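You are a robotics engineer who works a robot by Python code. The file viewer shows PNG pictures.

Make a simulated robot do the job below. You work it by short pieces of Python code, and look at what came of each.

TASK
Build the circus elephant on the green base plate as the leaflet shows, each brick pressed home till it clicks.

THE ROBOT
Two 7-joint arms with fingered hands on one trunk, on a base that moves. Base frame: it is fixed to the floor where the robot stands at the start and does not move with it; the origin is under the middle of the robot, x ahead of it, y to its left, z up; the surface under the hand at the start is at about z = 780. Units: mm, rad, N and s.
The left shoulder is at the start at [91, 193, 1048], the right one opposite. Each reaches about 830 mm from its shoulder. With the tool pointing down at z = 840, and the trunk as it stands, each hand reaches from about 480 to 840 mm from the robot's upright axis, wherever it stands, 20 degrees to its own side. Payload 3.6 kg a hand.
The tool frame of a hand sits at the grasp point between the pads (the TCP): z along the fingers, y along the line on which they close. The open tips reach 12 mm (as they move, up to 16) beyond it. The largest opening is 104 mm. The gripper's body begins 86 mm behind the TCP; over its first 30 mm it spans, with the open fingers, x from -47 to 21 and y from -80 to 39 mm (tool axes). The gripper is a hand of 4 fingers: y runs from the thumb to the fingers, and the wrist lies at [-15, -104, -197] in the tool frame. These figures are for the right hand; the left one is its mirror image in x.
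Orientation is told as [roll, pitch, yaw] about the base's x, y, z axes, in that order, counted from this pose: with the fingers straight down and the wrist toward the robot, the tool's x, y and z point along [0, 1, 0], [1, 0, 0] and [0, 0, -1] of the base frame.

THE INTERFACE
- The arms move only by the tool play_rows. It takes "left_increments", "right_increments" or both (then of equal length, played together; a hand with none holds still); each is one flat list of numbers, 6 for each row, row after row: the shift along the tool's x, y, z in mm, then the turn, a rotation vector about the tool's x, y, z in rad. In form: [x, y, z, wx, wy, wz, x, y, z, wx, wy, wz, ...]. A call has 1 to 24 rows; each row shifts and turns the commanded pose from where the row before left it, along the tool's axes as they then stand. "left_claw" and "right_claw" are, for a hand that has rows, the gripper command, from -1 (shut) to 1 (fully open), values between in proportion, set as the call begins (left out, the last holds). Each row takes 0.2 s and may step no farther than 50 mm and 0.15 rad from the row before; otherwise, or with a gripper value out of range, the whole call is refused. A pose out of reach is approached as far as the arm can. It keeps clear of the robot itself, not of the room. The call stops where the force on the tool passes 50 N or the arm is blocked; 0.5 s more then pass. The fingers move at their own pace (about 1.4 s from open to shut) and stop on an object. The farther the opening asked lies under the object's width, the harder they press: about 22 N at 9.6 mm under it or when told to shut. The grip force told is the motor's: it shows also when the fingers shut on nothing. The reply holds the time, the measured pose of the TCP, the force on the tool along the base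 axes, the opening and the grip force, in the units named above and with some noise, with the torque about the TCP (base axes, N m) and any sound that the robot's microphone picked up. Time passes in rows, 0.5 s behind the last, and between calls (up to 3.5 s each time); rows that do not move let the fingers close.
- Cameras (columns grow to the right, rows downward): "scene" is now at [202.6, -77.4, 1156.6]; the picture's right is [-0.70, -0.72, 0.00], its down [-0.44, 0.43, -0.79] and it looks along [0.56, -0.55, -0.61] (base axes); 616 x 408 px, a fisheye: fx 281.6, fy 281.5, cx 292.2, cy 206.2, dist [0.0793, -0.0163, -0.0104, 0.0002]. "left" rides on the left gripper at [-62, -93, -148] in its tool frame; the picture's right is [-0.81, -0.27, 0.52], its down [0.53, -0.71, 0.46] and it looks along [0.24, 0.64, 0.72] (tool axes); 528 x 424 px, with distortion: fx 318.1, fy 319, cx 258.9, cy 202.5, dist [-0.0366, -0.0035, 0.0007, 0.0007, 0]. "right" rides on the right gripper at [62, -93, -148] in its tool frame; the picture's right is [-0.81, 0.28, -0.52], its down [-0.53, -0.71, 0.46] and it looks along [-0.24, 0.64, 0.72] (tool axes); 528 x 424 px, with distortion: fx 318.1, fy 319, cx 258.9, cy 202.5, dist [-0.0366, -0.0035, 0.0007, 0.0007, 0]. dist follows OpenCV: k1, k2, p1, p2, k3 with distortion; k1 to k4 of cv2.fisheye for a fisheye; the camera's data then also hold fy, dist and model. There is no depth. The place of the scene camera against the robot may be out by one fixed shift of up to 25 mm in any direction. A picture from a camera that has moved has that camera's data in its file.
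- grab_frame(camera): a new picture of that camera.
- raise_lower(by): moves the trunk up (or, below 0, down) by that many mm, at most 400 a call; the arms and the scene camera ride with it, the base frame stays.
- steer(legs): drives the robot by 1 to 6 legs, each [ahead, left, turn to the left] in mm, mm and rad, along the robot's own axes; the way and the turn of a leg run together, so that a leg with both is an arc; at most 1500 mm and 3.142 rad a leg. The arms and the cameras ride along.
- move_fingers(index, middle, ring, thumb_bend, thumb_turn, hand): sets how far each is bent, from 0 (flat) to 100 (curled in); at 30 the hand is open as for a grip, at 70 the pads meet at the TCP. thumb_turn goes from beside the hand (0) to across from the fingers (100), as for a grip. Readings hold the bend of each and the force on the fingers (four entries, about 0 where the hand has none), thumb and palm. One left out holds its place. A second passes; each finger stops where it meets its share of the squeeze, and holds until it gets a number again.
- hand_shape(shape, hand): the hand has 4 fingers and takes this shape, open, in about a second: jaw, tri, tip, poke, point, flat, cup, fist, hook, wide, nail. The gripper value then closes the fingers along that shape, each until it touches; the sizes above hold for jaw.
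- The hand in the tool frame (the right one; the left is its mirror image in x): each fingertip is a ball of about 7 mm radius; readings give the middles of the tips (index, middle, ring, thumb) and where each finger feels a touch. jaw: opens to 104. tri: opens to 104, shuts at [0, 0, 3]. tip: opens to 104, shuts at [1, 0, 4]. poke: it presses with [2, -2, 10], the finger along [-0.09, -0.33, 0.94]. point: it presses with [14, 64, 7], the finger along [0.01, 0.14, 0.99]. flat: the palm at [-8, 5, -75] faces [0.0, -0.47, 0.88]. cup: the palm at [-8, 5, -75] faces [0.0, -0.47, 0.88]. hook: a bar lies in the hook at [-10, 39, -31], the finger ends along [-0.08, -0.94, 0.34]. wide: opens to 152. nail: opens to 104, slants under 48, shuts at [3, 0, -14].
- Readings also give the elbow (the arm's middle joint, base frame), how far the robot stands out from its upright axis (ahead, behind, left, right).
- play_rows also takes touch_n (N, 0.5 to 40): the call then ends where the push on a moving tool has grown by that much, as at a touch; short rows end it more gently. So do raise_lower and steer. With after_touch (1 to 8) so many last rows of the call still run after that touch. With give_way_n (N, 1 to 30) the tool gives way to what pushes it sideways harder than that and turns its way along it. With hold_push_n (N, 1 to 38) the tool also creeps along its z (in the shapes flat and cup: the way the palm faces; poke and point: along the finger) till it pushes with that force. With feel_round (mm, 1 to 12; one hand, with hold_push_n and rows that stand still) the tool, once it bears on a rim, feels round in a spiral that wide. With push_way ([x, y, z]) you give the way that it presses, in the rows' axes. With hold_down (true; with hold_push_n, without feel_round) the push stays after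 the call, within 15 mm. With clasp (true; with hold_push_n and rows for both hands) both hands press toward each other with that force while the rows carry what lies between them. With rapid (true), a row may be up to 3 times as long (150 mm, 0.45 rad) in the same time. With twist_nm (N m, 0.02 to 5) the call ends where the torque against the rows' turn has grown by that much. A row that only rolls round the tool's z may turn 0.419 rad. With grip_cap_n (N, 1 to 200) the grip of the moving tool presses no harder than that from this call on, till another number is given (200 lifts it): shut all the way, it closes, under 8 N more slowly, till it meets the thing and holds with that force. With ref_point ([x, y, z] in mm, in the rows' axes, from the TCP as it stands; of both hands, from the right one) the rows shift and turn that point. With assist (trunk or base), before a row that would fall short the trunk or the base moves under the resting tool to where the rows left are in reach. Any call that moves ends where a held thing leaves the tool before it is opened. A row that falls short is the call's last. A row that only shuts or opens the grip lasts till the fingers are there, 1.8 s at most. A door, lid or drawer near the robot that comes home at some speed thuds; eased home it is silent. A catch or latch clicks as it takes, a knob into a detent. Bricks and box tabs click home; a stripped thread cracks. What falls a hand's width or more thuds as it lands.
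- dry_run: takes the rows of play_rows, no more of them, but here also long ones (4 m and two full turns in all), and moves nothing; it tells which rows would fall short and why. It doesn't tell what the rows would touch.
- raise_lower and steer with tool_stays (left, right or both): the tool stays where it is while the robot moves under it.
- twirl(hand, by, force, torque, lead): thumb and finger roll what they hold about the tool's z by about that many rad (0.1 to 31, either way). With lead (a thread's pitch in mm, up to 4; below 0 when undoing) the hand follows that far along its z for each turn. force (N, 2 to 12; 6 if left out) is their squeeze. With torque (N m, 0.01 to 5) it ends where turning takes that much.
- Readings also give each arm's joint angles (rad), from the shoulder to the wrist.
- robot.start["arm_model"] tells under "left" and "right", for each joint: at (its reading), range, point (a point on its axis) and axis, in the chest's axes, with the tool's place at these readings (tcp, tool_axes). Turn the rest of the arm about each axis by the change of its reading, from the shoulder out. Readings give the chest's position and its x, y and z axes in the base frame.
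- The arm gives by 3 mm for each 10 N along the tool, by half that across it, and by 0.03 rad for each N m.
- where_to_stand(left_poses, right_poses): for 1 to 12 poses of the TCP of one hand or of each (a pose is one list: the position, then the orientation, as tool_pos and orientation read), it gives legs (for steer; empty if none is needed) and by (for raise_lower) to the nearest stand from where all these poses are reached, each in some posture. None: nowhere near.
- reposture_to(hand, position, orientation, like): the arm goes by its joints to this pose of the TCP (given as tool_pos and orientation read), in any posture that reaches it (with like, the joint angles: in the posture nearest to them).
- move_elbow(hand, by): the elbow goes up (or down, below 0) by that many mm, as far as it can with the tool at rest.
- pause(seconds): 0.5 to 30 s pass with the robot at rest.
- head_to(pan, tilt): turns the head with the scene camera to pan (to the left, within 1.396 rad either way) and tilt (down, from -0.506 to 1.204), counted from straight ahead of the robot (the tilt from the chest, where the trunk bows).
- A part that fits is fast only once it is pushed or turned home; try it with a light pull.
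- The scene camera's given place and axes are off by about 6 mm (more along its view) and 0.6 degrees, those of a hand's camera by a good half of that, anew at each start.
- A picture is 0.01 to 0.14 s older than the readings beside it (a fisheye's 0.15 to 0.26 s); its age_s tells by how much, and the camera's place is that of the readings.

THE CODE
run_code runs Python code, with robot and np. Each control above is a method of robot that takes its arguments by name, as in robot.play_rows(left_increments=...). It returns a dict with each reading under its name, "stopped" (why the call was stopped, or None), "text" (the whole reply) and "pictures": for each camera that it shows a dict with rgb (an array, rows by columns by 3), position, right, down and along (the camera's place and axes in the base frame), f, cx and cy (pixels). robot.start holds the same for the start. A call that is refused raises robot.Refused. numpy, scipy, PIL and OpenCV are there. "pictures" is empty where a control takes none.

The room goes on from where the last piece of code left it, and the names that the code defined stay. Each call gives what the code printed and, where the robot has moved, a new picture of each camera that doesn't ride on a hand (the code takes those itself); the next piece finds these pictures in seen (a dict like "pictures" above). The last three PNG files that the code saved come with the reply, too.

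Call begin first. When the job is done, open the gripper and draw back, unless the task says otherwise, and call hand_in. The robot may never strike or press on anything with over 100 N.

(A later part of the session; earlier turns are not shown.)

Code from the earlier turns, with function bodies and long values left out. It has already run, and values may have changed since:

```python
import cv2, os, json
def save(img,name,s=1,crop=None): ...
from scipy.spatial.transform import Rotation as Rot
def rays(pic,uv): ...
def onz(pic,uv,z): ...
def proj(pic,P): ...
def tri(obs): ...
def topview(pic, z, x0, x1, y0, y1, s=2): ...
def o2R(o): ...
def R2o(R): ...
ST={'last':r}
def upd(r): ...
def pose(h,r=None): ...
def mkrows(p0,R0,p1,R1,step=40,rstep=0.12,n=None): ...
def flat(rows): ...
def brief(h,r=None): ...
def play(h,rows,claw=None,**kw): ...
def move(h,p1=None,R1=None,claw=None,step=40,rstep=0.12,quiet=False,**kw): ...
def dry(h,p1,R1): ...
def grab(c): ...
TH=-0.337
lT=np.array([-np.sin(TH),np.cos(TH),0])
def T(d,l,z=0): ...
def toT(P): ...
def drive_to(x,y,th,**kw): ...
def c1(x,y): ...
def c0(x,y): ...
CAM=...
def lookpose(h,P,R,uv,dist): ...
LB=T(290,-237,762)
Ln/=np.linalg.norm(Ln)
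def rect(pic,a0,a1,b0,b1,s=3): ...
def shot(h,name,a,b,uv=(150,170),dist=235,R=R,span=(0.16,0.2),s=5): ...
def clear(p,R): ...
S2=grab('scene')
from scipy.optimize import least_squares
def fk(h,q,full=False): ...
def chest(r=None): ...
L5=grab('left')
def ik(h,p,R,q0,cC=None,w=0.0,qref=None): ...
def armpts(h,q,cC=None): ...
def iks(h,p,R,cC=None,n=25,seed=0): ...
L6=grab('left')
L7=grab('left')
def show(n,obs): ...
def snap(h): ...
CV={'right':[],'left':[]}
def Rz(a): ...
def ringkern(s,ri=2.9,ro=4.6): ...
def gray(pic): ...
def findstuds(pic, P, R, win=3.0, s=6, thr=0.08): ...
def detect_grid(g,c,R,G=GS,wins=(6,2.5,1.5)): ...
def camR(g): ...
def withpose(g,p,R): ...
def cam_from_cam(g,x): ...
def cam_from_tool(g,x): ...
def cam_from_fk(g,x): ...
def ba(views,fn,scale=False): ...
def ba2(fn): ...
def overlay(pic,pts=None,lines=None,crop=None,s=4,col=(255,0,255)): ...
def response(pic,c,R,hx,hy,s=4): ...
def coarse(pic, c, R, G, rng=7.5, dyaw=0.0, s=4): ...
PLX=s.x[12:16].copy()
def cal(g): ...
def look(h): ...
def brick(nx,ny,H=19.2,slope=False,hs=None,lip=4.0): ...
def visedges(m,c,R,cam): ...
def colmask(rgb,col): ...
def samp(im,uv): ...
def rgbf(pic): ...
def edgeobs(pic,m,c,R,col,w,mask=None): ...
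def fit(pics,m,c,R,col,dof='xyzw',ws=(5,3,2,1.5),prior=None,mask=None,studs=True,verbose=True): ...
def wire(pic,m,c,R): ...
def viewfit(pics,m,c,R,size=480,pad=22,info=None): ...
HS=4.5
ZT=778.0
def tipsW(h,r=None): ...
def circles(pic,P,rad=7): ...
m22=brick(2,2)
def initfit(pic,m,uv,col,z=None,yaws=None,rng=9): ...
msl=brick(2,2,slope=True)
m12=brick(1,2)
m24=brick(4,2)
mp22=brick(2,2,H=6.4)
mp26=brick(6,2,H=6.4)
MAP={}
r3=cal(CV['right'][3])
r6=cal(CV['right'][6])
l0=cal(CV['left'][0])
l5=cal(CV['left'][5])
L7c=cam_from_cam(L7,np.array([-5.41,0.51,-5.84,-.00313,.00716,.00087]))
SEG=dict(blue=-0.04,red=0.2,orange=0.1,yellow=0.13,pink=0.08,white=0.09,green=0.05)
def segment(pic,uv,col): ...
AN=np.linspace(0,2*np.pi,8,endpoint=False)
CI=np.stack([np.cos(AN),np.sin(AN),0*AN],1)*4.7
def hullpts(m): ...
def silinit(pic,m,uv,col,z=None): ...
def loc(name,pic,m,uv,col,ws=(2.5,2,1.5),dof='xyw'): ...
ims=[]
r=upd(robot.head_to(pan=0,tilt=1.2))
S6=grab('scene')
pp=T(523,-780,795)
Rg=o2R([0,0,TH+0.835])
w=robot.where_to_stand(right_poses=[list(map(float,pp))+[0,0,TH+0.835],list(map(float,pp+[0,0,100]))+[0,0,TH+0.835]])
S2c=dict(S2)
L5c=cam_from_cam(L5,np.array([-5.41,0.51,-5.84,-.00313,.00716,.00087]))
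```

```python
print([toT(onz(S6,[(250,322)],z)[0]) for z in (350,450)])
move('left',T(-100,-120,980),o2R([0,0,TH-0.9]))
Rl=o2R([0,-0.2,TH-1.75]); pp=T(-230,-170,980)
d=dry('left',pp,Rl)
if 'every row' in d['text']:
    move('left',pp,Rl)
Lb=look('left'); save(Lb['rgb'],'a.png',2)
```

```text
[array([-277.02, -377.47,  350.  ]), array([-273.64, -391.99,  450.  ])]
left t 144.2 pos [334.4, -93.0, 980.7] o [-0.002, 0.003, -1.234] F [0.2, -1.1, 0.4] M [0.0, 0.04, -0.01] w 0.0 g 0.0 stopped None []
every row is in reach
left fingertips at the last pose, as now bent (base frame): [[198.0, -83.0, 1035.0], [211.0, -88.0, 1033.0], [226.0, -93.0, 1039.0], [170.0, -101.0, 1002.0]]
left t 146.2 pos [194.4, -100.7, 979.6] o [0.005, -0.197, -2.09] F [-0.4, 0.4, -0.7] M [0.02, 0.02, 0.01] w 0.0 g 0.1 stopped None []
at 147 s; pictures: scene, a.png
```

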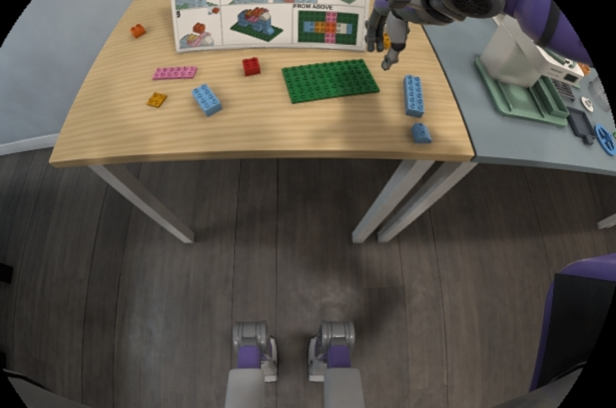

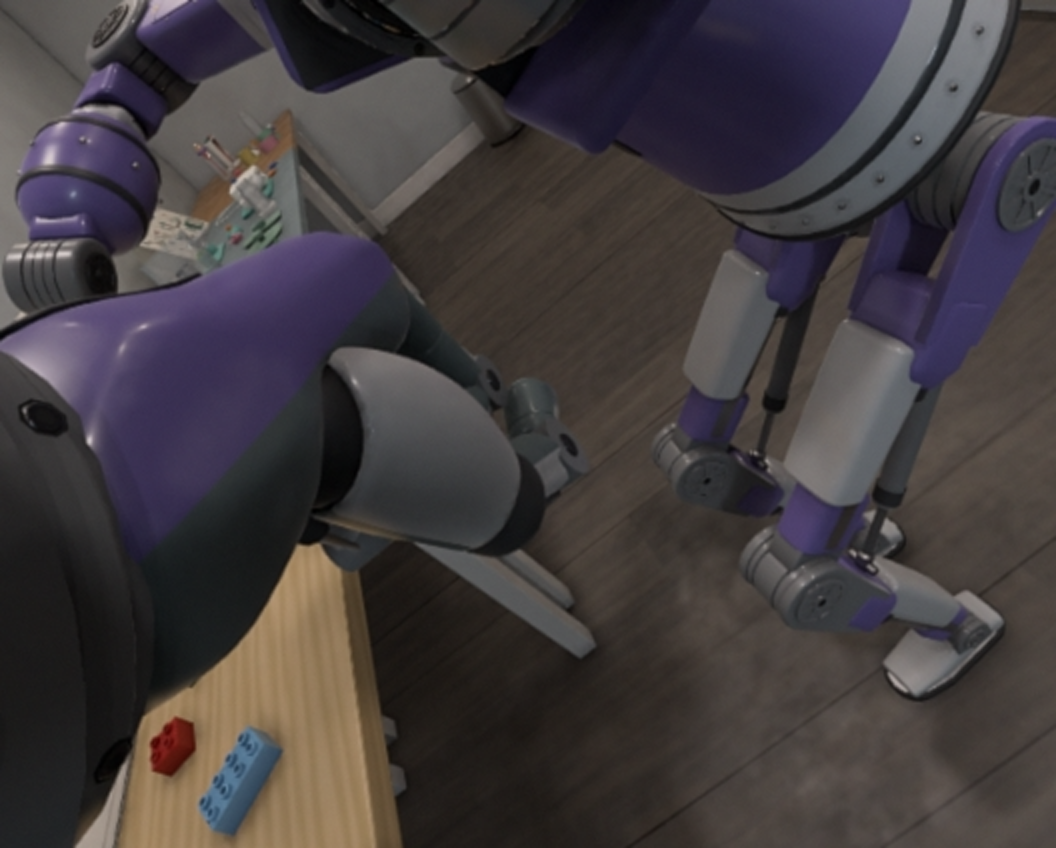

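```python
def onl(pic,uv,l):
    d=rays(pic,[uv])[0]; t=(l-toT(pic['position'])[1])/(d@lT); return toT(pic['position']+d*t)
for n,uv,l in [('waist front',(385,118),-497),('waist2',(352,100),-497),('chest low',(300,77),-450),('chest2',(254,55),-450),('knee',(370,282),-400),('thigh',(410,175),-400),('hip',(517,92),-360)]:
    q=onl(Lb,uv,l); print(n,q,'ahead of axis',q[0]+423)
def stand(d,l,hd,zc=None):
    c,C=chest(); X,Y,H=ST['last']['robot x, y, heading']
    cl=Rz(-H)@(c-[X,Y,0]); Cl=Rz(-H)@C
    return T(d,l)+Rz(hd)@cl,Rz(hd)@Cl
q0=np.array(ST['last']['right_joint angles'])
for d,l,hd in [(-160,-600,0),(-120,-600,0),(-200,-650,0.4),(-160,-650,0.4),(-160,-720,0.5)]:
    cC=stand(d,l,TH+hd)
    for z in(795,900):
        q,e=ik('right',T(523,-780,z),Rg,q0,cC,w=0.3); A=armpts('right',q,cC)[0]
        print(d,l,hd,z,'err %.1f'%e,q,'sh',toT(A[1]),'el',toT(A[3]),'wr',toT(A[5]))
```

```text
waist front [-480.47 -497.    738.24] ahead of axis -57.468885100787304
waist2 [-441.9  -497.    812.58] ahead of axis -18.89939821776227
chest low [-375.05 -450.    924.93] ahead of axis 47.95201412702039
chest2 [-340.16 -450.    987.61] ahead of axis 82.841342465938
knee [-274.65 -400.    513.09] ahead of axis 148.3528525515694
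thigh [-435.38 -400.    690.11] ahead of axis -12.378169776675122
hip [-611.88 -360.    729.73] ahead of axis -188.88492835117336
-160 -600 0 795 err 5.5 [-1.12  2.54  1.39  0.99  2.02 -0.74 -0.67] sh [ -83.1  -790.15 1102.27] el [ 186.81 -944.94 1065.06] wr [ 456.34 -868.67  991.98]
-160 -600 0 900 err 0.0 [-1.03  2.52  1.61  1.02  1.85 -1.01 -0.54] sh [ -83.1  -790.15 1102.27] el [ 186.54 -949.66 1095.6 ] wr [ 464.1  -867.42 1097.25]
-120 -600 0 795 err 0.0 [-1.07  2.43  1.3   1.22  1.95 -0.67 -0.52] sh [ -43.1  -790.15 1102.27] el [ 209.21 -974.42 1078.21] wr [ 464.09 -867.42  992.25]
-120 -600 0 900 err 0.0 [-0.92  2.38  1.41  1.3   1.9  -0.88 -0.41] sh [ -43.1  -790.15 1102.27] el [ 200.91 -986.09 1118.5 ] wr [ 464.1  -867.41 1097.25]
-200 -650 0.4 795 err 0.0 [-1.11  2.08  1.35  1.15  2.   -0.68 -0.57] sh [ -55.13 -795.19 1102.27] el [ 205.81 -966.88 1077.19] wr [ 464.06 -867.41  992.27]
-200 -650 0.4 900 err 0.0 [-0.88  2.02  1.37  1.23  1.91 -0.9  -0.43] sh [ -55.13 -795.19 1102.27] el [ 197.85 -979.61 1115.83] wr [ 464.06 -867.41 1097.27]
-160 -650 0.4 795 err 0.0 [-1.06  1.95  1.29  1.4   1.85 -0.62 -0.38] sh [ -15.13 -795.19 1102.27] el [ 223.21 -997.97 1085.78] wr [ 464.06 -867.41  992.27]
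-160 -650 0.4 900 err 0.0 [-0.84  1.9   1.33  1.47  1.8  -0.87 -0.29] sh [ -15.13 -795.19 1102.27] el [  212.77 -1009.76  1116.94] wr [ 464.07 -867.4  1097.26]
-160 -720 0.5 795 err 0.0 [-0.99  1.92  1.2   1.5   1.67 -0.57 -0.1 ] sh [  -1.36 -850.   1102.27] el [  251.02 -1035.51  1093.02] wr [ 464.06 -867.4   992.27]
-160 -720 0.5 900 err 0.0 [-0.76  1.87  1.24  1.57  1.69 -0.83 -0.07] sh [  -1.36 -850.   1102.27] el [  239.94 -1048.96  1121.94] wr [ 464.06 -867.4  1097.27]
at 147 s; pictures: none, as the robot has not moved
```

```python
move('left',T(-150,-200,1000),o2R([0,0,TH-0.9]))
move('right',T(-20,-680,960),o2R([0,0,TH+0.55]),claw=0.1)
print(ST['last']['right_joint angles'],toT(ST['last']['right_elbow']))
r=upd(robot.head_to(pan=-0.3,tilt=0.45))
P=T(-300,-600); drive_to(P[0],P[1],TH+0.25)
print(toT(ST['last']['right_tool_pos']),toT(ST['last']['left_tool_pos']),toT(ST['last']['right_elbow']))
```

```text
left t 148.9 pos [259.8, -152.6, 998.9] o [-0.001, -0.005, -1.238] F [0.4, 0.7, 0.3] M [0.05, -0.01, -0.01] w 0.0 g 0.0 stopped None []
right t 150.3 pos [220.9, -647.5, 959.1] o [-0.007, -0.002, 0.218] F [-0.4, -1.0, 0.4] M [0.01, 0.0, -0.01] w 55.2 g 0.0 stopped None []
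[-0.37, 1.799, 1.112, 2.463, 1.415, -1.021, 0.63] [-265.79 -985.2  1151.9 ]
[-19.2, -477.5, -0.086] None
[ 132.49 -672.1   960.3 ] [-113.37 -243.17  998.  ] [  -22.09 -1034.17  1154.5 ]
at 154 s; pictures: scene
```

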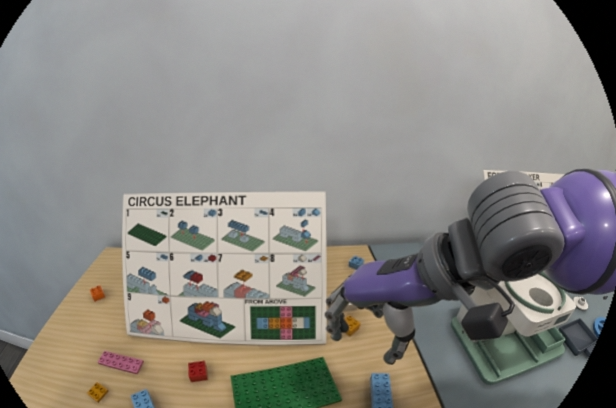

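```python
move('right',T(130,-790,960),Rg)
print(ST['last']['right_joint angles'],toT(ST['last']['right_elbow']))
P=T(-130,-600); drive_to(P[0],P[1],ST['last']['robot x, y, heading'][2])
print(toT(ST['last']['right_tool_pos']),toT(ST['last']['left_tool_pos']),toT(ST['last']['right_elbow']))
dry('right',T(500,-790,900),Rg)
g=look('right'); save(g['rgb'],'a.png',1.5)
```

```text
right t 155.5 pos [328.9, -802.0, 959.7] o [0.007, -0.002, 0.497] F [0.1, -0.5, 0.4] M [-0.01, -0.02, 0.0] w 55.2 g 0.1 stopped None []
[-0.264, 1.347, 1.131, 2.377, 1.648, -1.232, 0.051] [ -125.45 -1073.04  1066.1 ]
[110.9, -527.3, -0.088] stopped in leg 1: the robot was blocked (the scanner: something stands in the base's way); the commanded pose is now the measured one
[ 264.36 -792.04  959.6 ] [  23.76 -245.34  998.6 ] [   10.94 -1074.31  1068.7 ]
every row is in reach
right fingertips at the last pose, as now bent (base frame): [[704.0, -900.0, 895.0], [713.0, -916.0, 895.0], [683.0, -951.0, 954.0], [645.0, -942.0, 896.0]]
at 162 s; pictures: scene, a.png
```

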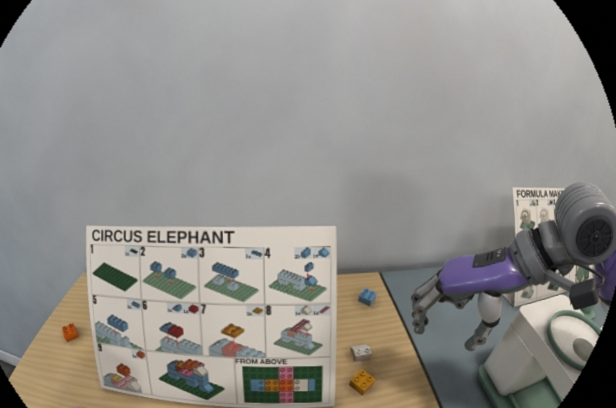

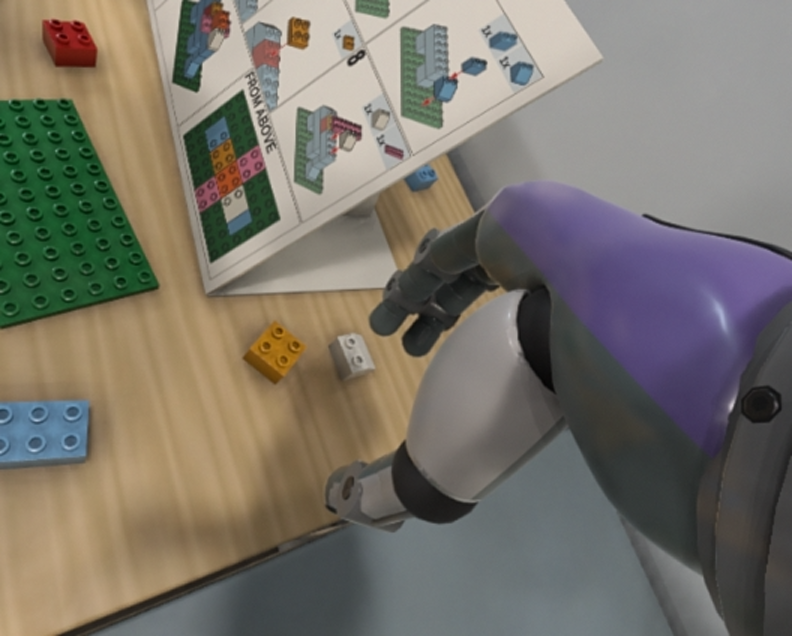

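```python
def el(h): 
    r=ST['last']; A=armpts(h,r[h+'_joint angles'])[0]; print('   tcp',toT(r[h+'_tool_pos']),'elbow',toT(r[h+'_elbow']),'wrist',toT(A[5]),'q',r[h+'_joint angles'])
r=upd(robot.move_elbow(hand='right',by=110)); el('right'); print(r['stopped'])
move('right',T(380,-795,940),Rg,quiet=True); el('right')
move('right',T(470,-795,920),Rg,quiet=True); el('right')
g=look('right'); save(g['rgb'],'a.png',1.5)
```

```text
tcp [ 263.84 -792.96  957.9 ] elbow [   -1.79 -1079.41  1111.3 ] wrist [ 205.67 -881.13 1154.38] q [-0.99, 1.368, 1.756, 2.379, 1.698, -1.068, 0.037]
None
   tcp [ 381.14 -792.66  941.8 ] elbow [   89.85 -1053.34  1108.1 ] wrist [ 322.02 -882.63 1139.22] q [-1.037, 1.67, 1.703, 1.955, 1.682, -1.028, -0.115]
   tcp [ 470.01 -797.12  918.8 ] elbow [  152.76 -1012.12  1120.8 ] wrist [ 409.17 -883.5  1117.13] q [-0.911, 1.902, 1.449, 1.559, 1.799, -0.922, -0.339]
at 167 s; pictures: scene, a.png
```

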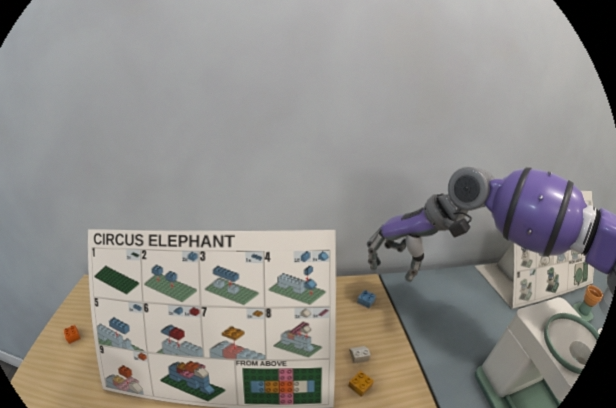

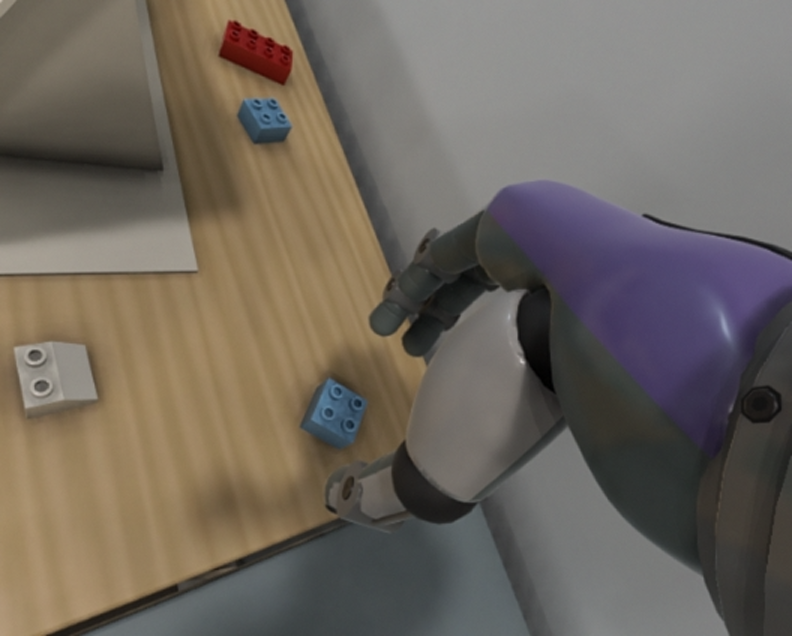

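```python
RS1=g; ims=[]
c,R_=loc('b22far',g,m22,(224,273),'blue')
loc('b22',g,m22,(177,80),'blue'); loc('red24',g,m24,(171,33),'red')
cw=onz(g,[(37,252)],ZT+15)[0];cw[2]=ZT
cw,Rw,info=fit([g],msl,cw,Rz(-0.28),'white',dof='xyw');ims.append(viewfit([g],msl,cw,Rw,size=300,pad=12)); MAP['white']=(cw,np.arctan2(Rw[1,0],Rw[0,0]))
save(np.hstack(ims),'a.png')
for n,uv in dict(sup=(108,112.7),base=(131.3,180.7),base2=(100,10),edge1=(192,0),edge2=(258,175)).items(): print(n,toT(onz(g,[uv],781)[0]))
for l_ in(-580,): print('support rear edge',onl(g,(93,0),l_))
yg=MAP['b22far'][1]%(np.pi/2); print(yg,yg-TH)
Rg=o2R([0,0,yg])
move('right',c+[0,0,70],Rg); el('right')
g=look('right'); save(g['rgb'],'b.png',1.5)
```

```text
b22far [ 703.81 -922.18  778.  ] [ 523.79 -778.79  778.  ] yaw 0.495 relTH 0.832 [133] [4] 0.1 sil 0.55
b22 [ 809.47 -687.01  778.  ] [ 545.74 -521.91  778.  ] yaw -1.658 relTH -1.321 [129] [4] 0.13 sil 0.54
red24 [ 853.34 -609.37  778.  ] [ 561.47 -434.14  778.  ] yaw 2.473 relTH 2.81 [129] [5] 0.2 sil 1.58
fit [ 582.12 -822.16  778.  ] rpy [0.0, 0.0, -0.272] [112] [2] med 0.12 sd [0.06 0.08 0.1 ]
sup [ 454.37 -578.81  781.  ]
base [ 461.54 -663.48  781.  ]
base2 [ 472.99 -408.47  781.  ]
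edge1 [ 632.16 -318.83  781.  ]
edge2 [ 624.86 -662.84  781.  ]
support rear edge [ 420.87 -580.    905.31]
0.49452773148396034 0.8315277314839604
right t 168.6 pos [703.2, -922.2, 848.0] o [-0.002, 0.002, 0.496] F [0.1, 0.1, 0.2] M [-0.01, 0.01, -0.02] w 55.2 g 0.0 stopped None []
   tcp [ 523.22 -779.01  848.  ] elbow [ 199.21 -965.96 1112.  ] wrist [ 462.59 -867.52 1046.6 ] q [-0.93, 2.126, 1.227, 1.25, 2.033, -0.738, -0.557]
at 169 s; pictures: scene, a.png, b.png
```

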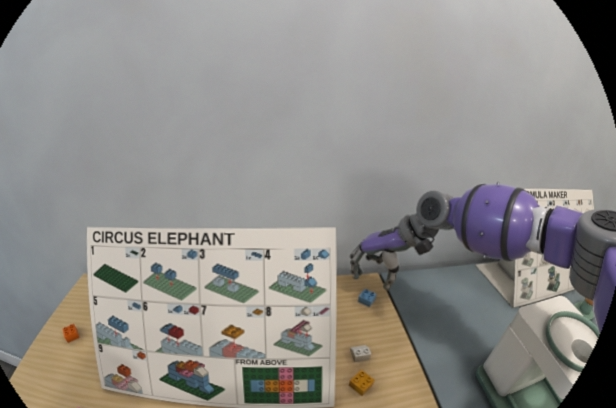

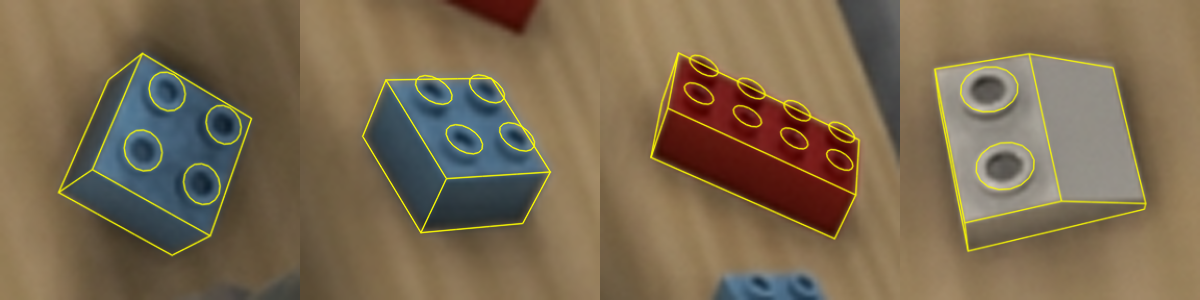

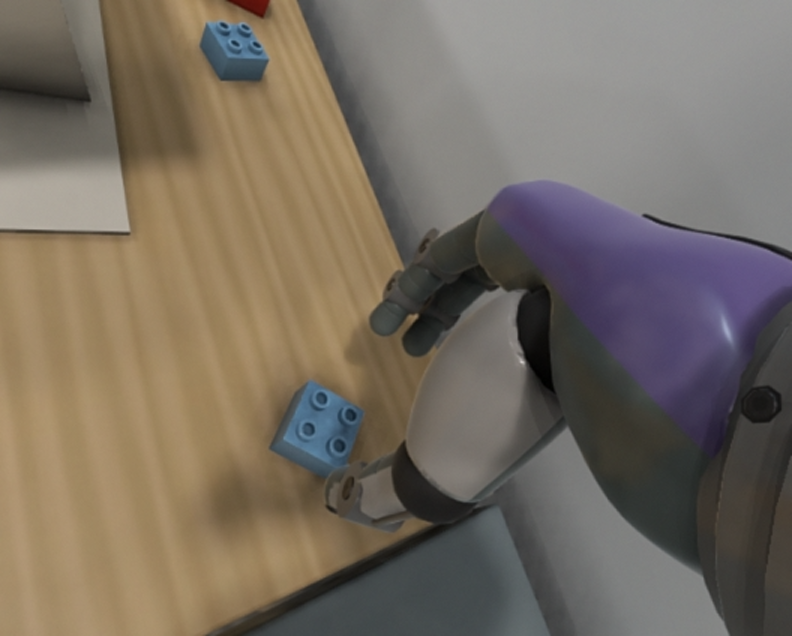

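```python
c,R_,info=fit([g],m22,c,R_,'blue',dof='xyw',ws=(3,2,1.5))
GZ=17.2
move('right',c+[0,0,40],Rg,step=20,quiet=True); el('right')
move('right',c+[0,0,GZ],Rg,step=10,touch_n=4); el('right')
g=look('right'); c,R_,info=fit([g],m22,c,R_,'blue',dof='xyw',ws=(3,2,1.5))
def intool(h,c,R_,r=None):
    p_,Rt=pose(h,r); return Rt.T@(c-p_),Rt.T@R_
print(intool('right',c,R_)[0])
save(np.hstack([overlay(g,crop=(190,180,340,340),s=4),overlay(g,None,wire(g,m22,c,R_),(190,180,340,340),4)]),'a.png')
```

```text
fit [ 704.8  -921.12  778.  ] rpy [0.0, 0.0, 0.496] [123] [4] med 0.13 sd [0.06 0.05 0.1 ]
   tcp [ 523.78 -778.81  818.5 ] elbow [ 204.92 -958.67 1106.  ] wrist [ 464.06 -865.8  1016.7 ] q [-0.942, 2.154, 1.15, 1.225, 2.108, -0.661, -0.613]
right t 171.3 pos [703.7, -920.1, 796.2] o [-0.002, 0.002, 0.496] F [0.3, 0.2, -0.1] M [0.0, -0.02, -0.02] w 55.2 g 0.0 stopped None []
   tcp [ 522.99 -776.87  796.2 ] elbow [ 211.02 -952.5  1098.6 ] wrist [ 464.85 -863.38  992.62] q [-0.974, 2.18, 1.115, 1.197, 2.164, -0.611, -0.66]
fit [ 703.62 -922.01  778.  ] rpy [0.0, 0.0, 0.501] [100] [4] med 0.13 sd [0.07 0.06 0.1 ]
[-1.78 -1.04 18.31]
at 172 s; pictures: scene, a.png
```

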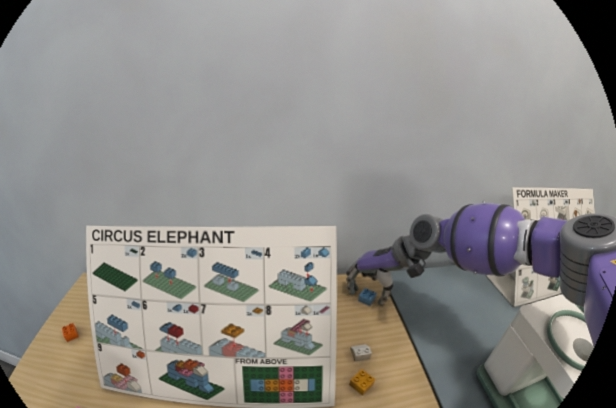

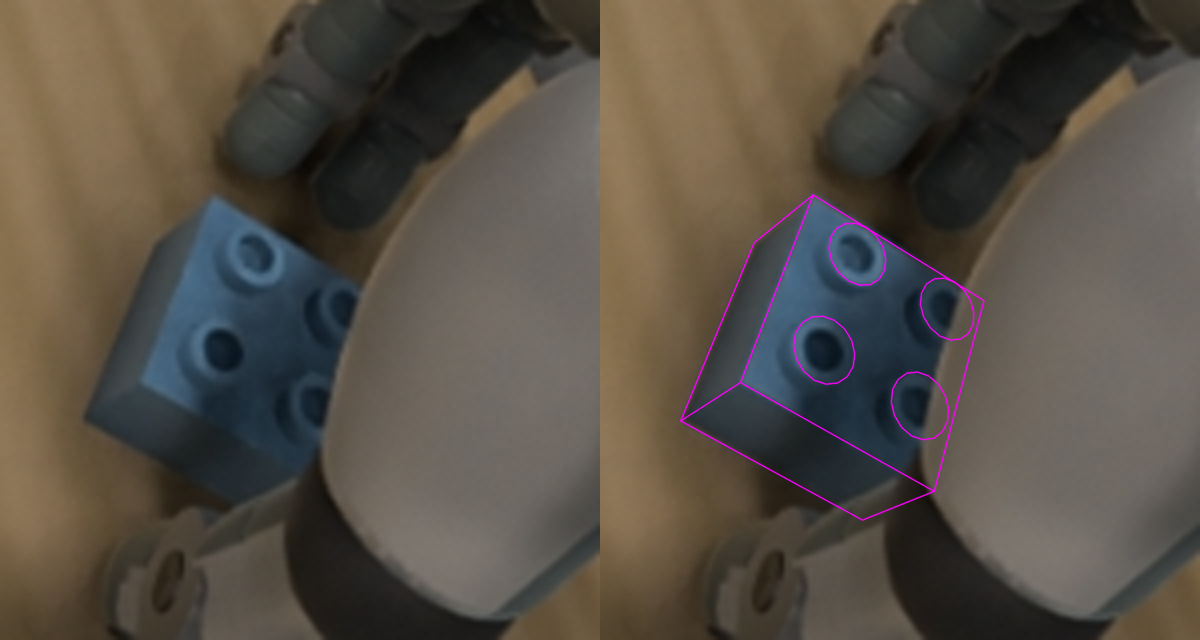

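```python
def hand(h):
    r=ST['last']; print('   w',r[h+'_width'],'g',r[h+'_finger_force'],'tips',r[h+'_fingertips'],'ff',r[h+'_finger forces'],'F',r[h+'_wrist_force'],r['stopped'])
Z6=[0]*6
play('right',[[-1.6,-0.8,1.0,0,0,0],Z6],claw=-0.2);hand('right')
r=play('right',[Z6],claw=-1,grip_cap_n=6);hand('right')
g1=look('right')
r=play('right',[Z6]*3,claw=-1,grip_cap_n=200);hand('right')
print(r['text'])
g2=look('right')
save(np.hstack([overlay(g1,crop=(190,180,340,340),s=4),overlay(g2,None,wire(g2,m22,c,R_),(190,180,340,340),4)]),'a.png')
```

```text
w 42.6 g 0.0 tips [[9.2, 27.8, 4.0], [-8.8, 28.0, 4.4], [-25.5, -7.3, -56.4], [-0.7, -28.2, 3.6]] ff [0.0, 0.0, 0.1, 0.1, 0.0, 0.0] F [0.5, 0.8, -0.2] None
   w 29.1 g 6.5 tips [[8.2, 20.7, 4.1], [-9.6, 20.5, 3.7], [-25.1, -7.2, -59.5], [0.2, -20.5, 3.6]] ff [2.9, 2.9, 0.0, 0.1, 5.7, 0.0] F [-0.4, 0.4, 0.3] None
   w 25.5 g 22.1 tips [[7.9, 20.4, 3.9], [-9.2, 19.8, 4.4], [-25.3, -4.2, -65.0], [-0.8, -20.2, 3.3]] ff [10.4, 9.7, 0.0, 0.0, 20.1, 0.0] F [0.7, 0.5, 0.1] None
clock: 175.2
left_tool_pos: [408.4, -255.3, 999.2]
left_orientation: [0.001, -0.004, -0.983]
left_wrist_force: [-0.2, 0.3, -0.5]
left_mean force: [0.04, 0.19, 0.39]
left_moment: [-0.01, -0.03, -0.02]
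left_width: 0.0
left_finger_force: 0.0
left_shape: fist
left_bend: [100.0, 100.0, 100.0, 86.0, 85.0]
left_finger forces: [0.1, 0.0, 0.0, 0.1, 0.1, 0.0]
left_fingertips: [[-5.2, -5.0, -58.7], [8.4, -7.4, -56.5], [25.4, -9.4, -62.3], [-20.1, 18.4, -20.7]]
left_joint angles: [1.663, 2.218, -0.906, 2.459, 2.36, -0.99, -0.696]
left_elbow: [90.3, -65.7, 1198.2]
right_tool_pos: [704.3, -922.6, 794.7]
right_orientation: [-0.002, 0.002, 0.496]
right_wrist_force: [0.7, 0.5, 0.1]
right_mean force: [-0.18, -0.34, 0.14]
right_moment: [-0.01, -0.04, -0.03]
right_width: 25.5
right_finger_force: 22.1
right_shape: tri
right_bend: [60.0, 60.0, 100.0, 60.0, 100.0]
right_finger forces: [10.4, 9.7, 0.0, 0.0, 20.1, 0.0]
right_fingertips: [[7.9, 20.4, 3.9], [-9.2, 19.8, 4.4], [-25.3, -4.2, -65.0], [-0.8, -20.2, 3.3]]
right_touch: [[8.3, 16.0, 3.5], [-8.5, 15.1, 4.1], -, [0.2, -15.5, 3.5]]
right_joint angles: [-0.981, 2.18, 1.121, 1.189, 2.169, -0.614, -0.672]
right_elbow: [348.6, -981.7, 1095.9]
right joints allow a turn about the tool's z of: [0.175, -0.698]
trunk travel left (down, up): [-337.0, 200.0]
robot x, y, heading: [110.9, -527.3, -0.088]
stands out: [688.0, 277.0, 527.0, 517.0]
chest position: [173.0, -530.9, 1114.8]
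chest axes: [[0.841, -0.0758, -0.5357], [0.0897, 0.996, 0.0], [0.5335, -0.0481, 0.8444]]
head pan, tilt: [-0.298, 0.449]
stops so far: 1
at 176 s; pictures: scene, a.png
```

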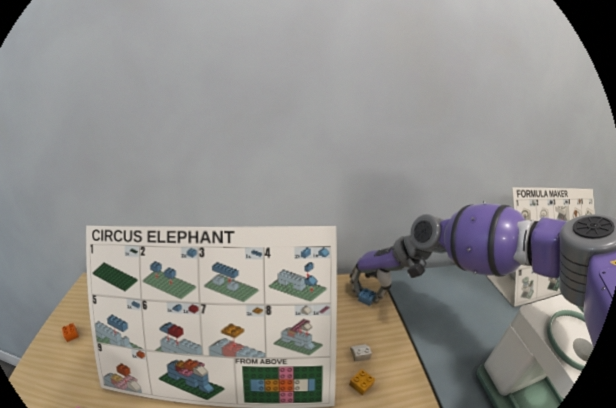

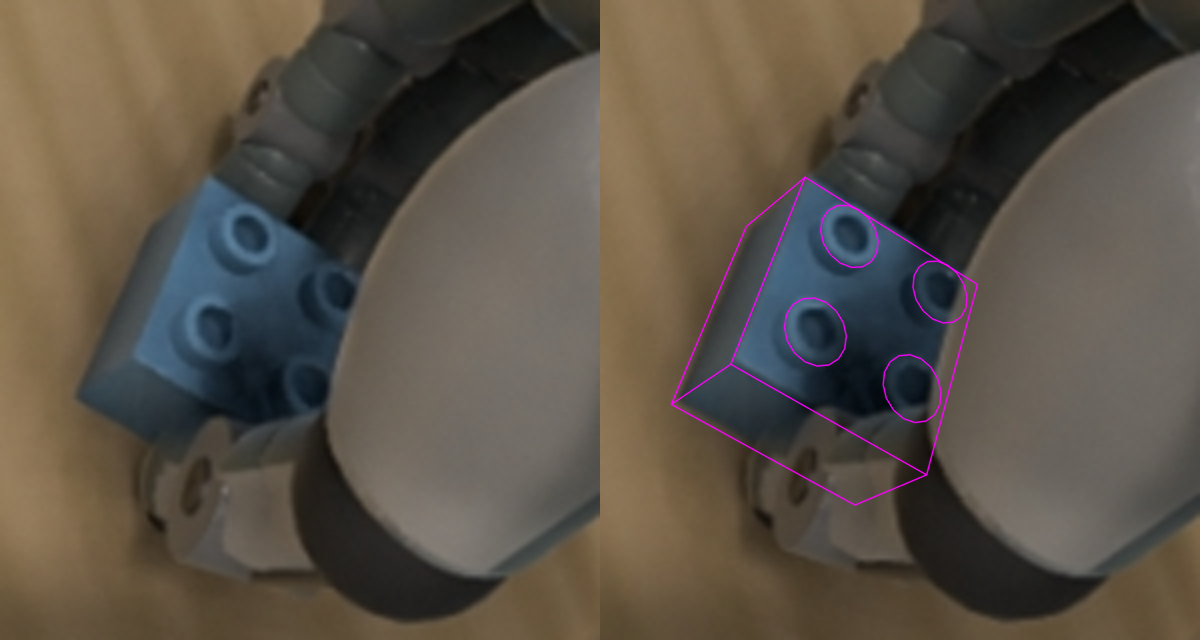

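```python
poly=np.array([(600,50),(480,125),(400,205),(352,300),(330,398),(240,415),(200,410),(148,438),(130,500),(170,560),(400,640),(1400,1000),(1400,50)])/4+[190,180]
HM={}
M=np.zeros((424,528),np.uint8);cv2.fillPoly(M,[np.round(poly).astype(np.int32)],1);HM['right']=cv2.dilate(M,np.ones((5,5),np.uint8))
HM['left']=np.roll(HM['right'][:,::-1],-9,axis=1)
def ownmask(h):
    def f(pic,q,P):
        if pic['h']!=h: return np.zeros(len(q),bool)
        return HM[h][np.clip(np.round(q[:,1]).astype(int),0,423),np.clip(np.round(q[:,0]).astype(int),0,527)]>0
    return f
c,R_,info=fit([g2],m22,c,R_,'blue',dof='xyw',ws=(3,2,1.5),mask=ownmask('right'))
IH=intool('right',c,R_); print(IH[0],Rot.from_matrix(IH[1]).as_euler('xyz').round(3))
c6,R6,info=fit([g2],m22,c,R_,'blue',dof='xyzuvw',ws=(2,1.5),mask=ownmask('right'))
def held(h,IH,r=None):
    p_,Rt=pose(h,r); return p_+Rt@IH[0],Rt@IH[1]
p_,_=pose('right')
move('right',p_+[0,0,30],step=10,quiet=True)
move('right',T(500,-790,880),quiet=True);el('right')
move('right',T(270,-790,930),quiet=True);el('right');hand('right')
g3=look('right'); ch,Rh=held('right',IH)
c6,R6,info=fit([g3],m22,ch,Rh,'blue',dof='xyzuvw',ws=(2,1.5),mask=ownmask('right')); print(c6-ch)
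save(np.hstack([overlay(g3,crop=(190,180,340,340),s=4),overlay(g3,None,wire(g3,m22,ch,Rh),(190,180,340,340),4)]),'a.png')
```

```text
fit [ 704.28 -922.02  778.  ] rpy [0.0, 0.0, 0.49] [75] [4] med 0.15 sd [0.08 0.07 0.12]
[ 0.55  0.29 16.7 ] [-3.14  0.    1.58]
fit [ 705.19 -922.29  776.97] rpy [-0.017, -0.001, 0.492] [81] [4] med 0.09 sd [0.41 0.1  0.54 0.11 0.13 0.11]
   tcp [ 500.56 -788.75  878.8 ] elbow [ 178.64 -985.89 1138.1 ] wrist [ 441.63 -877.08 1076.35] q [-0.721, 2.047, 1.058, 1.395, 2.053, -0.745, -0.497]
   tcp [ 268.03 -788.    931.5 ] elbow [    9.73 -1073.25  1063.8 ] wrist [ 209.16 -876.46 1126.77] q [-0.291, 1.34, 1.038, 2.389, 1.559, -1.145, 0.052]
   w 25.3 g 21.8 tips [[7.9, 20.4, 3.9], [-9.2, 19.8, 4.4], [-25.3, -4.2, -65.0], [-0.8, -20.2, 3.3]] ff [10.1, 9.7, 0.0, 0.0, 19.8, 0.1] F [0.2, 0.2, -0.7] None
fit [ 460.45 -846.16  913.91] rpy [-0.008, -0.003, 0.499] [81] [4] med 0.10 sd [0.46 0.11 0.59 0.12 0.17 0.09]
[ 0.89 -0.28 -0.99]
at 180 s; pictures: scene, a.png
```

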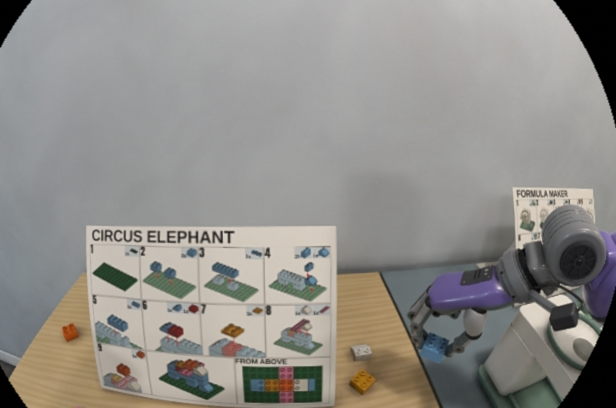

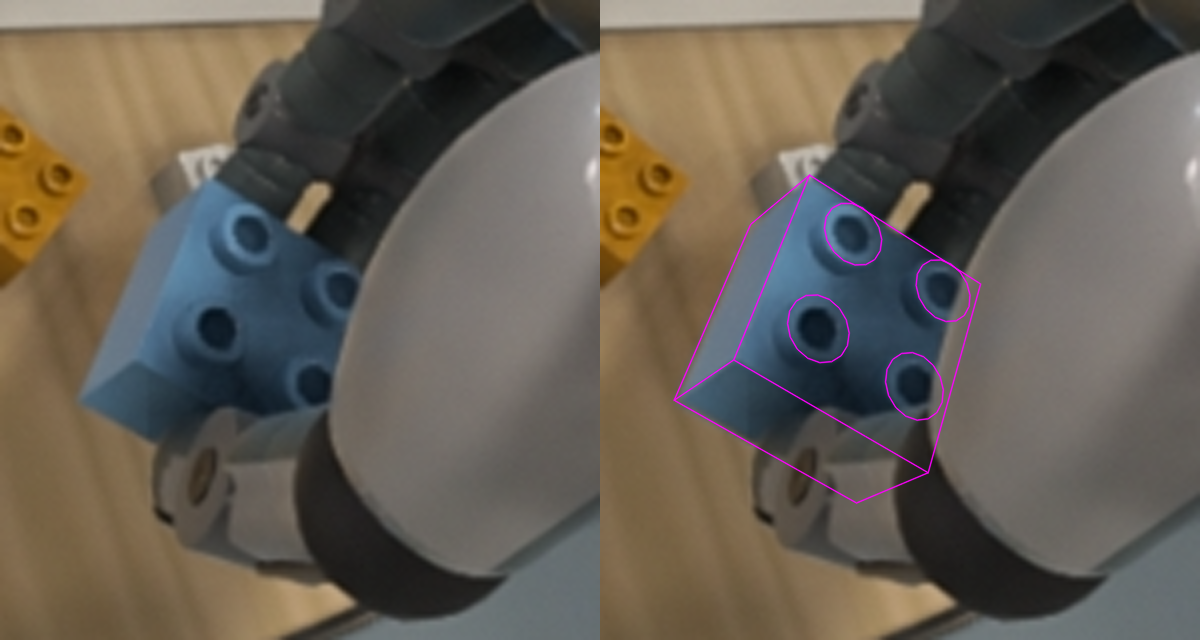

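```python
P=T(-400,-600); drive_to(P[0],P[1],ST['last']['robot x, y, heading'][2])
P=T(-400,-430); drive_to(P[0],P[1],TH+0.1)
r=upd(robot.head_to(pan=-0.2,tilt=0.5))
el('right');el('left')
PLC=PLX[:3].copy(); PLY=PLX[3]   # stud-top centre, yaw
def target(col,zb,row=2.5):
    # bottom centre of a brick; col/row in stud index; zb above the plate's top face
    return PLC+Rz(PLY)@np.array([(col-5)*16,(row-2.5)*16,zb-HS])
def toolfor(h,cT,RT,IH):
    Rt=RT@IH[1].T; return cT-Rt@IH[0],Rt
def nearest(RT,Rh,sym):
    return max([RT@Rz(k*2*np.pi/sym) for k in range(sym)],key=lambda X:np.trace(X.T@Rh))
Rw=o2R([0,0,PLY+np.pi/2])
move('right',target(5.5,90),Rw); el('right')
Rl=o2R([0.2,-0.45,TH-0.7]); pp=lookpose('left',target(5.5,10),Rl,(395,215),265); print(toT(pp),clear(pp,Rl))
dry('left',pp,Rl)
```

```text
[-109.4, -446.5, -0.085] None
[-50.8, -285.9, -0.23] None
   tcp [   3.65 -676.97  929.4 ] elbow [-293.63 -922.06 1063.9 ] wrist [ -66.26 -756.72 1126.14] q [-0.293, 1.344, 1.037, 2.386, 1.564, -1.145, 0.051]
   tcp [-158.85 -106.41  998.7 ] elbow [-510.36   16.79 1196.6 ] wrist [-222.66  -20.37 1194.51] q [1.663, 2.218, -0.906, 2.459, 2.36, -0.99, -0.696]
right t 188.0 pos [440.8, -619.7, 874.0] o [0.002, -0.002, -0.124] F [0.5, 0.3, -0.2] M [-0.01, -0.01, 0.02] w 25.2 g 22.4 stopped None []
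   tcp [ 175.55 -580.29  874.  ] elbow [ -90.93 -835.25 1172.2 ] wrist [  75.99 -618.19 1070.95] q [-0.588, 2.18, 0.932, 1.979, 1.056, -0.84, 1.15]
[ 161.66 -485.77  873.21] (np.float64(141.52141710643465), np.float64(852.7776183947406))
left hand would fall short: row 1, 2, 3, 4, 5, 6 (row 1: joint 4 at its end (1 is at the shoulder); short by 51.0 mm and 0.052 rad; another posture of the arm reaches the last pose; with assist the robot looks for a place from which the rows are in reach)
left fingertips at the last pose, as now bent (base frame): [[430.0, -508.0, 922.0], [440.0, -499.0, 923.0], [450.0, -487.0, 930.0], [443.0, -545.0, 896.0]]
at 188 s; pictures: scene
```

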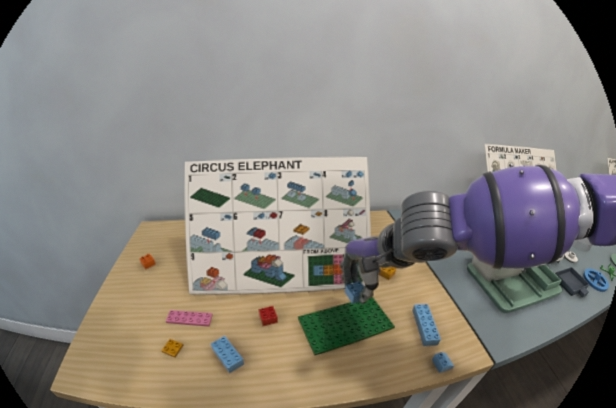

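```python
def fistpts(h,p,R):
    sx=1 if h=='right' else -1
    C=np.array([[sx*x,y,z] for x in(-47,28) for y in (-52,41) for z in (-129,-12)]+[[sx*62,-93,-148]])
    return p+C@R.T
def obspose(h,P,az,elv,dist,uv,roll):
    # az: direction of the view ray in base frame
    d=np.array([np.cos(az)*np.cos(elv),np.sin(az)*np.cos(elv),-np.sin(elv)])
    c=CAM[h]; dl=c['along']+(uv[0]-258.9)/318.1*c['right']+(uv[1]-202.5)/319*c['down']; dl/=np.linalg.norm(dl)
    def fr(a,up):
        s=np.cross(a,up);s/=np.linalg.norm(s);return np.stack([a,s,np.cross(a,s)],1)
    R=Rot.from_rotvec(d*roll).as_matrix()@fr(d,[0,0,1])@fr(dl,[0,0,-1]).T
    return lookpose(h,P,R,uv,dist),R
Pt=target(5.5,10); q0=np.array(ST['last']['left_joint angles'])
for az in(0.15,0.35):
  for uv in [(400,215),(400,300),(380,100)]:
    for roll in(-0.4,0,0.4):
        pp,Rl=obspose('left',Pt,PLY+az,0.5,300,uv,roll)
        q,e=ik('left',pp,Rl,np.array([1.3,1.0,-0.8,1.9,0.6,-1.1,0.8]),w=0.1)
        F=fistpts('left',pp,Rl)
        print(az,uv,roll,toT(pp),R2o(Rl)-[0,0,TH],'e %.1f'%e,q,'minl %.0f minz %.0f leaf %.0f'%(min(toT(x)[1] for x in F),F[:,2].min(),((F-LB)@Ln).min()))
```

```text
0.15 (400, 215) -0.4 [ 196.74 -432.14  832.26] [-0.5  -0.43 -0.6 ] e 0.0 [ 1.47  0.47 -1.05  1.43  1.58 -0.57 -0.18] minl -463 minz 800 leaf 65
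0.15 (400, 215) 0 [ 207.06 -444.11  859.42] [-0.13 -0.58 -0.97] e 0.0 [ 1.52  0.44 -1.05  1.42  1.68 -0.6  -0.62] minl -480 minz 836 leaf 84
0.15 (400, 215) 0.4 [ 205.64 -460.33  886.29] [ 0.29 -0.59 -1.4 ] e 0.0 [ 1.63  0.45 -1.16  1.45  1.84 -0.56 -1.03] minl -497 minz 860 leaf 103
0.15 (400, 300) -0.4 [ 201.54 -464.2   886.21] [-0.35 -0.76 -0.87] e 0.0 [ 1.37  0.34 -0.81  1.37  1.86 -0.67 -0.82] minl -490 minz 847 leaf 100
0.15 (400, 300) 0 [ 188.29 -481.15  906.71] [ 0.14 -0.79 -1.41] e 0.0 [ 1.57  0.41 -1.09  1.37  2.21 -0.63 -1.3 ] minl -509 minz 875 leaf 116
0.15 (400, 300) 0.4 [ 166.36 -496.76  919.31] [ 0.56 -0.64 -1.88] e 0.0 [ 1.62  0.4  -1.1   1.43  2.16 -0.74 -1.57] minl -522 minz 885 leaf 139
0.15 (380, 100) -0.4 [ 167.26 -399.73  788.  ] [-0.4  -0.1  -0.65] e 0.0 [ 1.46  0.45 -1.    1.44  1.32 -0.93  0.04] minl -440 minz 775 leaf 64
0.15 (380, 100) 0 [ 199.76 -402.48  813.67] [-0.08 -0.25 -0.9 ] e 0.0 [ 1.53  0.43 -1.03  1.44  1.27 -0.86 -0.25] minl -448 minz 809 leaf 60
0.15 (380, 100) 0.4 [ 220.97 -414.17  847.38] [ 0.28 -0.31 -1.19] e 0.0 [ 1.63  0.45 -1.14  1.49  1.25 -0.73 -0.5 ] minl -461 minz 835 leaf 76
0.35 (400, 215) -0.4 [ 166.97 -430.49  832.26] [-0.5  -0.43 -0.4 ] e 0.0 [ 1.37  0.57 -1.07  1.74  0.88 -0.51  0.58] minl -458 minz 800 leaf 95
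0.35 (400, 215) 0 [ 179.46 -440.17  859.42] [-0.13 -0.58 -0.77] e 0.0 [ 1.48  0.55 -1.13  1.72  0.99 -0.47  0.16] minl -477 minz 836 leaf 109
0.35 (400, 215) 0.4 [ 181.3  -456.34  886.29] [ 0.29 -0.59 -1.2 ] e 0.0 [ 1.57  0.54 -1.18  1.74  1.09 -0.45 -0.24] minl -497 minz 860 leaf 136
0.35 (400, 300) -0.4 [ 178.05 -460.95  886.21] [-0.35 -0.76 -0.67] e 0.0 [ 1.64  0.6  -1.4   1.68  0.97 -0.06  0.44] minl -488 minz 847 leaf 122
0.35 (400, 300) 0 [ 168.43 -480.2   906.71] [ 0.14 -0.79 -1.21] e 0.0 [ 1.57  0.54 -1.21  1.68  1.74 -0.28 -0.75] minl -512 minz 875 leaf 144
0.35 (400, 300) 0.4 [ 150.04 -499.86  919.31] [ 0.56 -0.64 -1.68] e 0.0 [ 1.6   0.5  -1.2   1.71  1.77 -0.42 -1.1 ] minl -532 minz 885 leaf 163
0.35 (380, 100) -0.4 [ 131.64 -404.58  788.  ] [-0.4  -0.1  -0.45] e 0.0 [ 1.39  0.55 -1.05  1.74  0.98 -0.89  0.54] minl -440 minz 775 leaf 98
0.35 (380, 100) 0 [ 164.04 -400.82  813.67] [-0.08 -0.25 -0.7 ] e 0.0 [ 1.5   0.55 -1.12  1.74  0.9  -0.83  0.3 ] minl -445 minz 809 leaf 92
0.35 (380, 100) 0.4 [ 187.15 -408.06  847.38] [ 0.28 -0.31 -0.99] e 0.0 [ 1.6   0.54 -1.2   1.77  0.8  -0.78  0.08] minl -456 minz 835 leaf 104
at 188 s; pictures: none, as the robot has not moved
```

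```python
def repost(h,p,R,like=None):
    kw={} if like is None else dict(like=[float(x) for x in like])
    r=upd(robot.reposture_to(hand=h,position=[float(x) for x in p],orientation=[float(x) for x in R2o(R)],**kw)); brief(h); el(h); return r
pp,Rl=obspose('left',Pt,PLY+0.3,0.5,285,(400,215),0.25); print(toT(pp),R2o(Rl)-[0,0,TH])
repost('left',T(30,-250,1000),Rl,[1.5,0.9,-1.1,2.1,1.0,-0.5,-0.2])
move('left',pp+[0,0,40]+60*lT,Rl,quiet=True);move('left',pp,Rl);el('left')
ch,Rh=held('right',IH); RT=nearest(Rz(PLY),Rh,4)
p_,Rt=toolfor('right',target(5.5,HS+10),RT,IH)
move('right',p_,Rt,step=20)
gr=look('right');gl=look('left')
save(np.hstack([gl['rgb'],gr['rgb']]),'a.png',1.5)
```

```text
[ 194.83 -461.72  869.33] [ 0.13 -0.6  -1.09]
left t 190.5 pos [412.2, -260.8, 1001.1] o [0.129, -0.599, -1.432] F [0.3, 0.2, 0.0] M [0.01, 0.0, 0.0] w 0.0 g 0.0 stopped None []
   tcp [  29.89 -251.04 1001.1 ] elbow [-307.2    73.56 1026.6 ] wrist [ -69.43  -79.29 1103.19] q [1.007, 1.279, -0.318, 2.258, 1.937, -0.667, -0.602]
left t 193.2 pos [500.0, -512.6, 866.5] o [0.133, -0.604, -1.429] F [0.8, 0.7, -0.8] M [0.04, -0.02, -0.01] w 0.0 g 0.0 stopped None []
   tcp [ 196.01 -459.64  866.5 ] elbow [-128.16 -113.56  906.3 ] wrist [  93.64 -288.79  969.23] q [1.349, 0.377, -0.871, 1.604, 1.197, -0.637, -0.489]
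right t 194.2 pos [435.9, -618.8, 817.0] o [-0.006, 0.005, -0.124] F [0.3, -0.3, 0.3] M [0.01, 0.03, -0.01] w 24.5 g 21.9 stopped None []
at 195 s; pictures: scene, a.png
```

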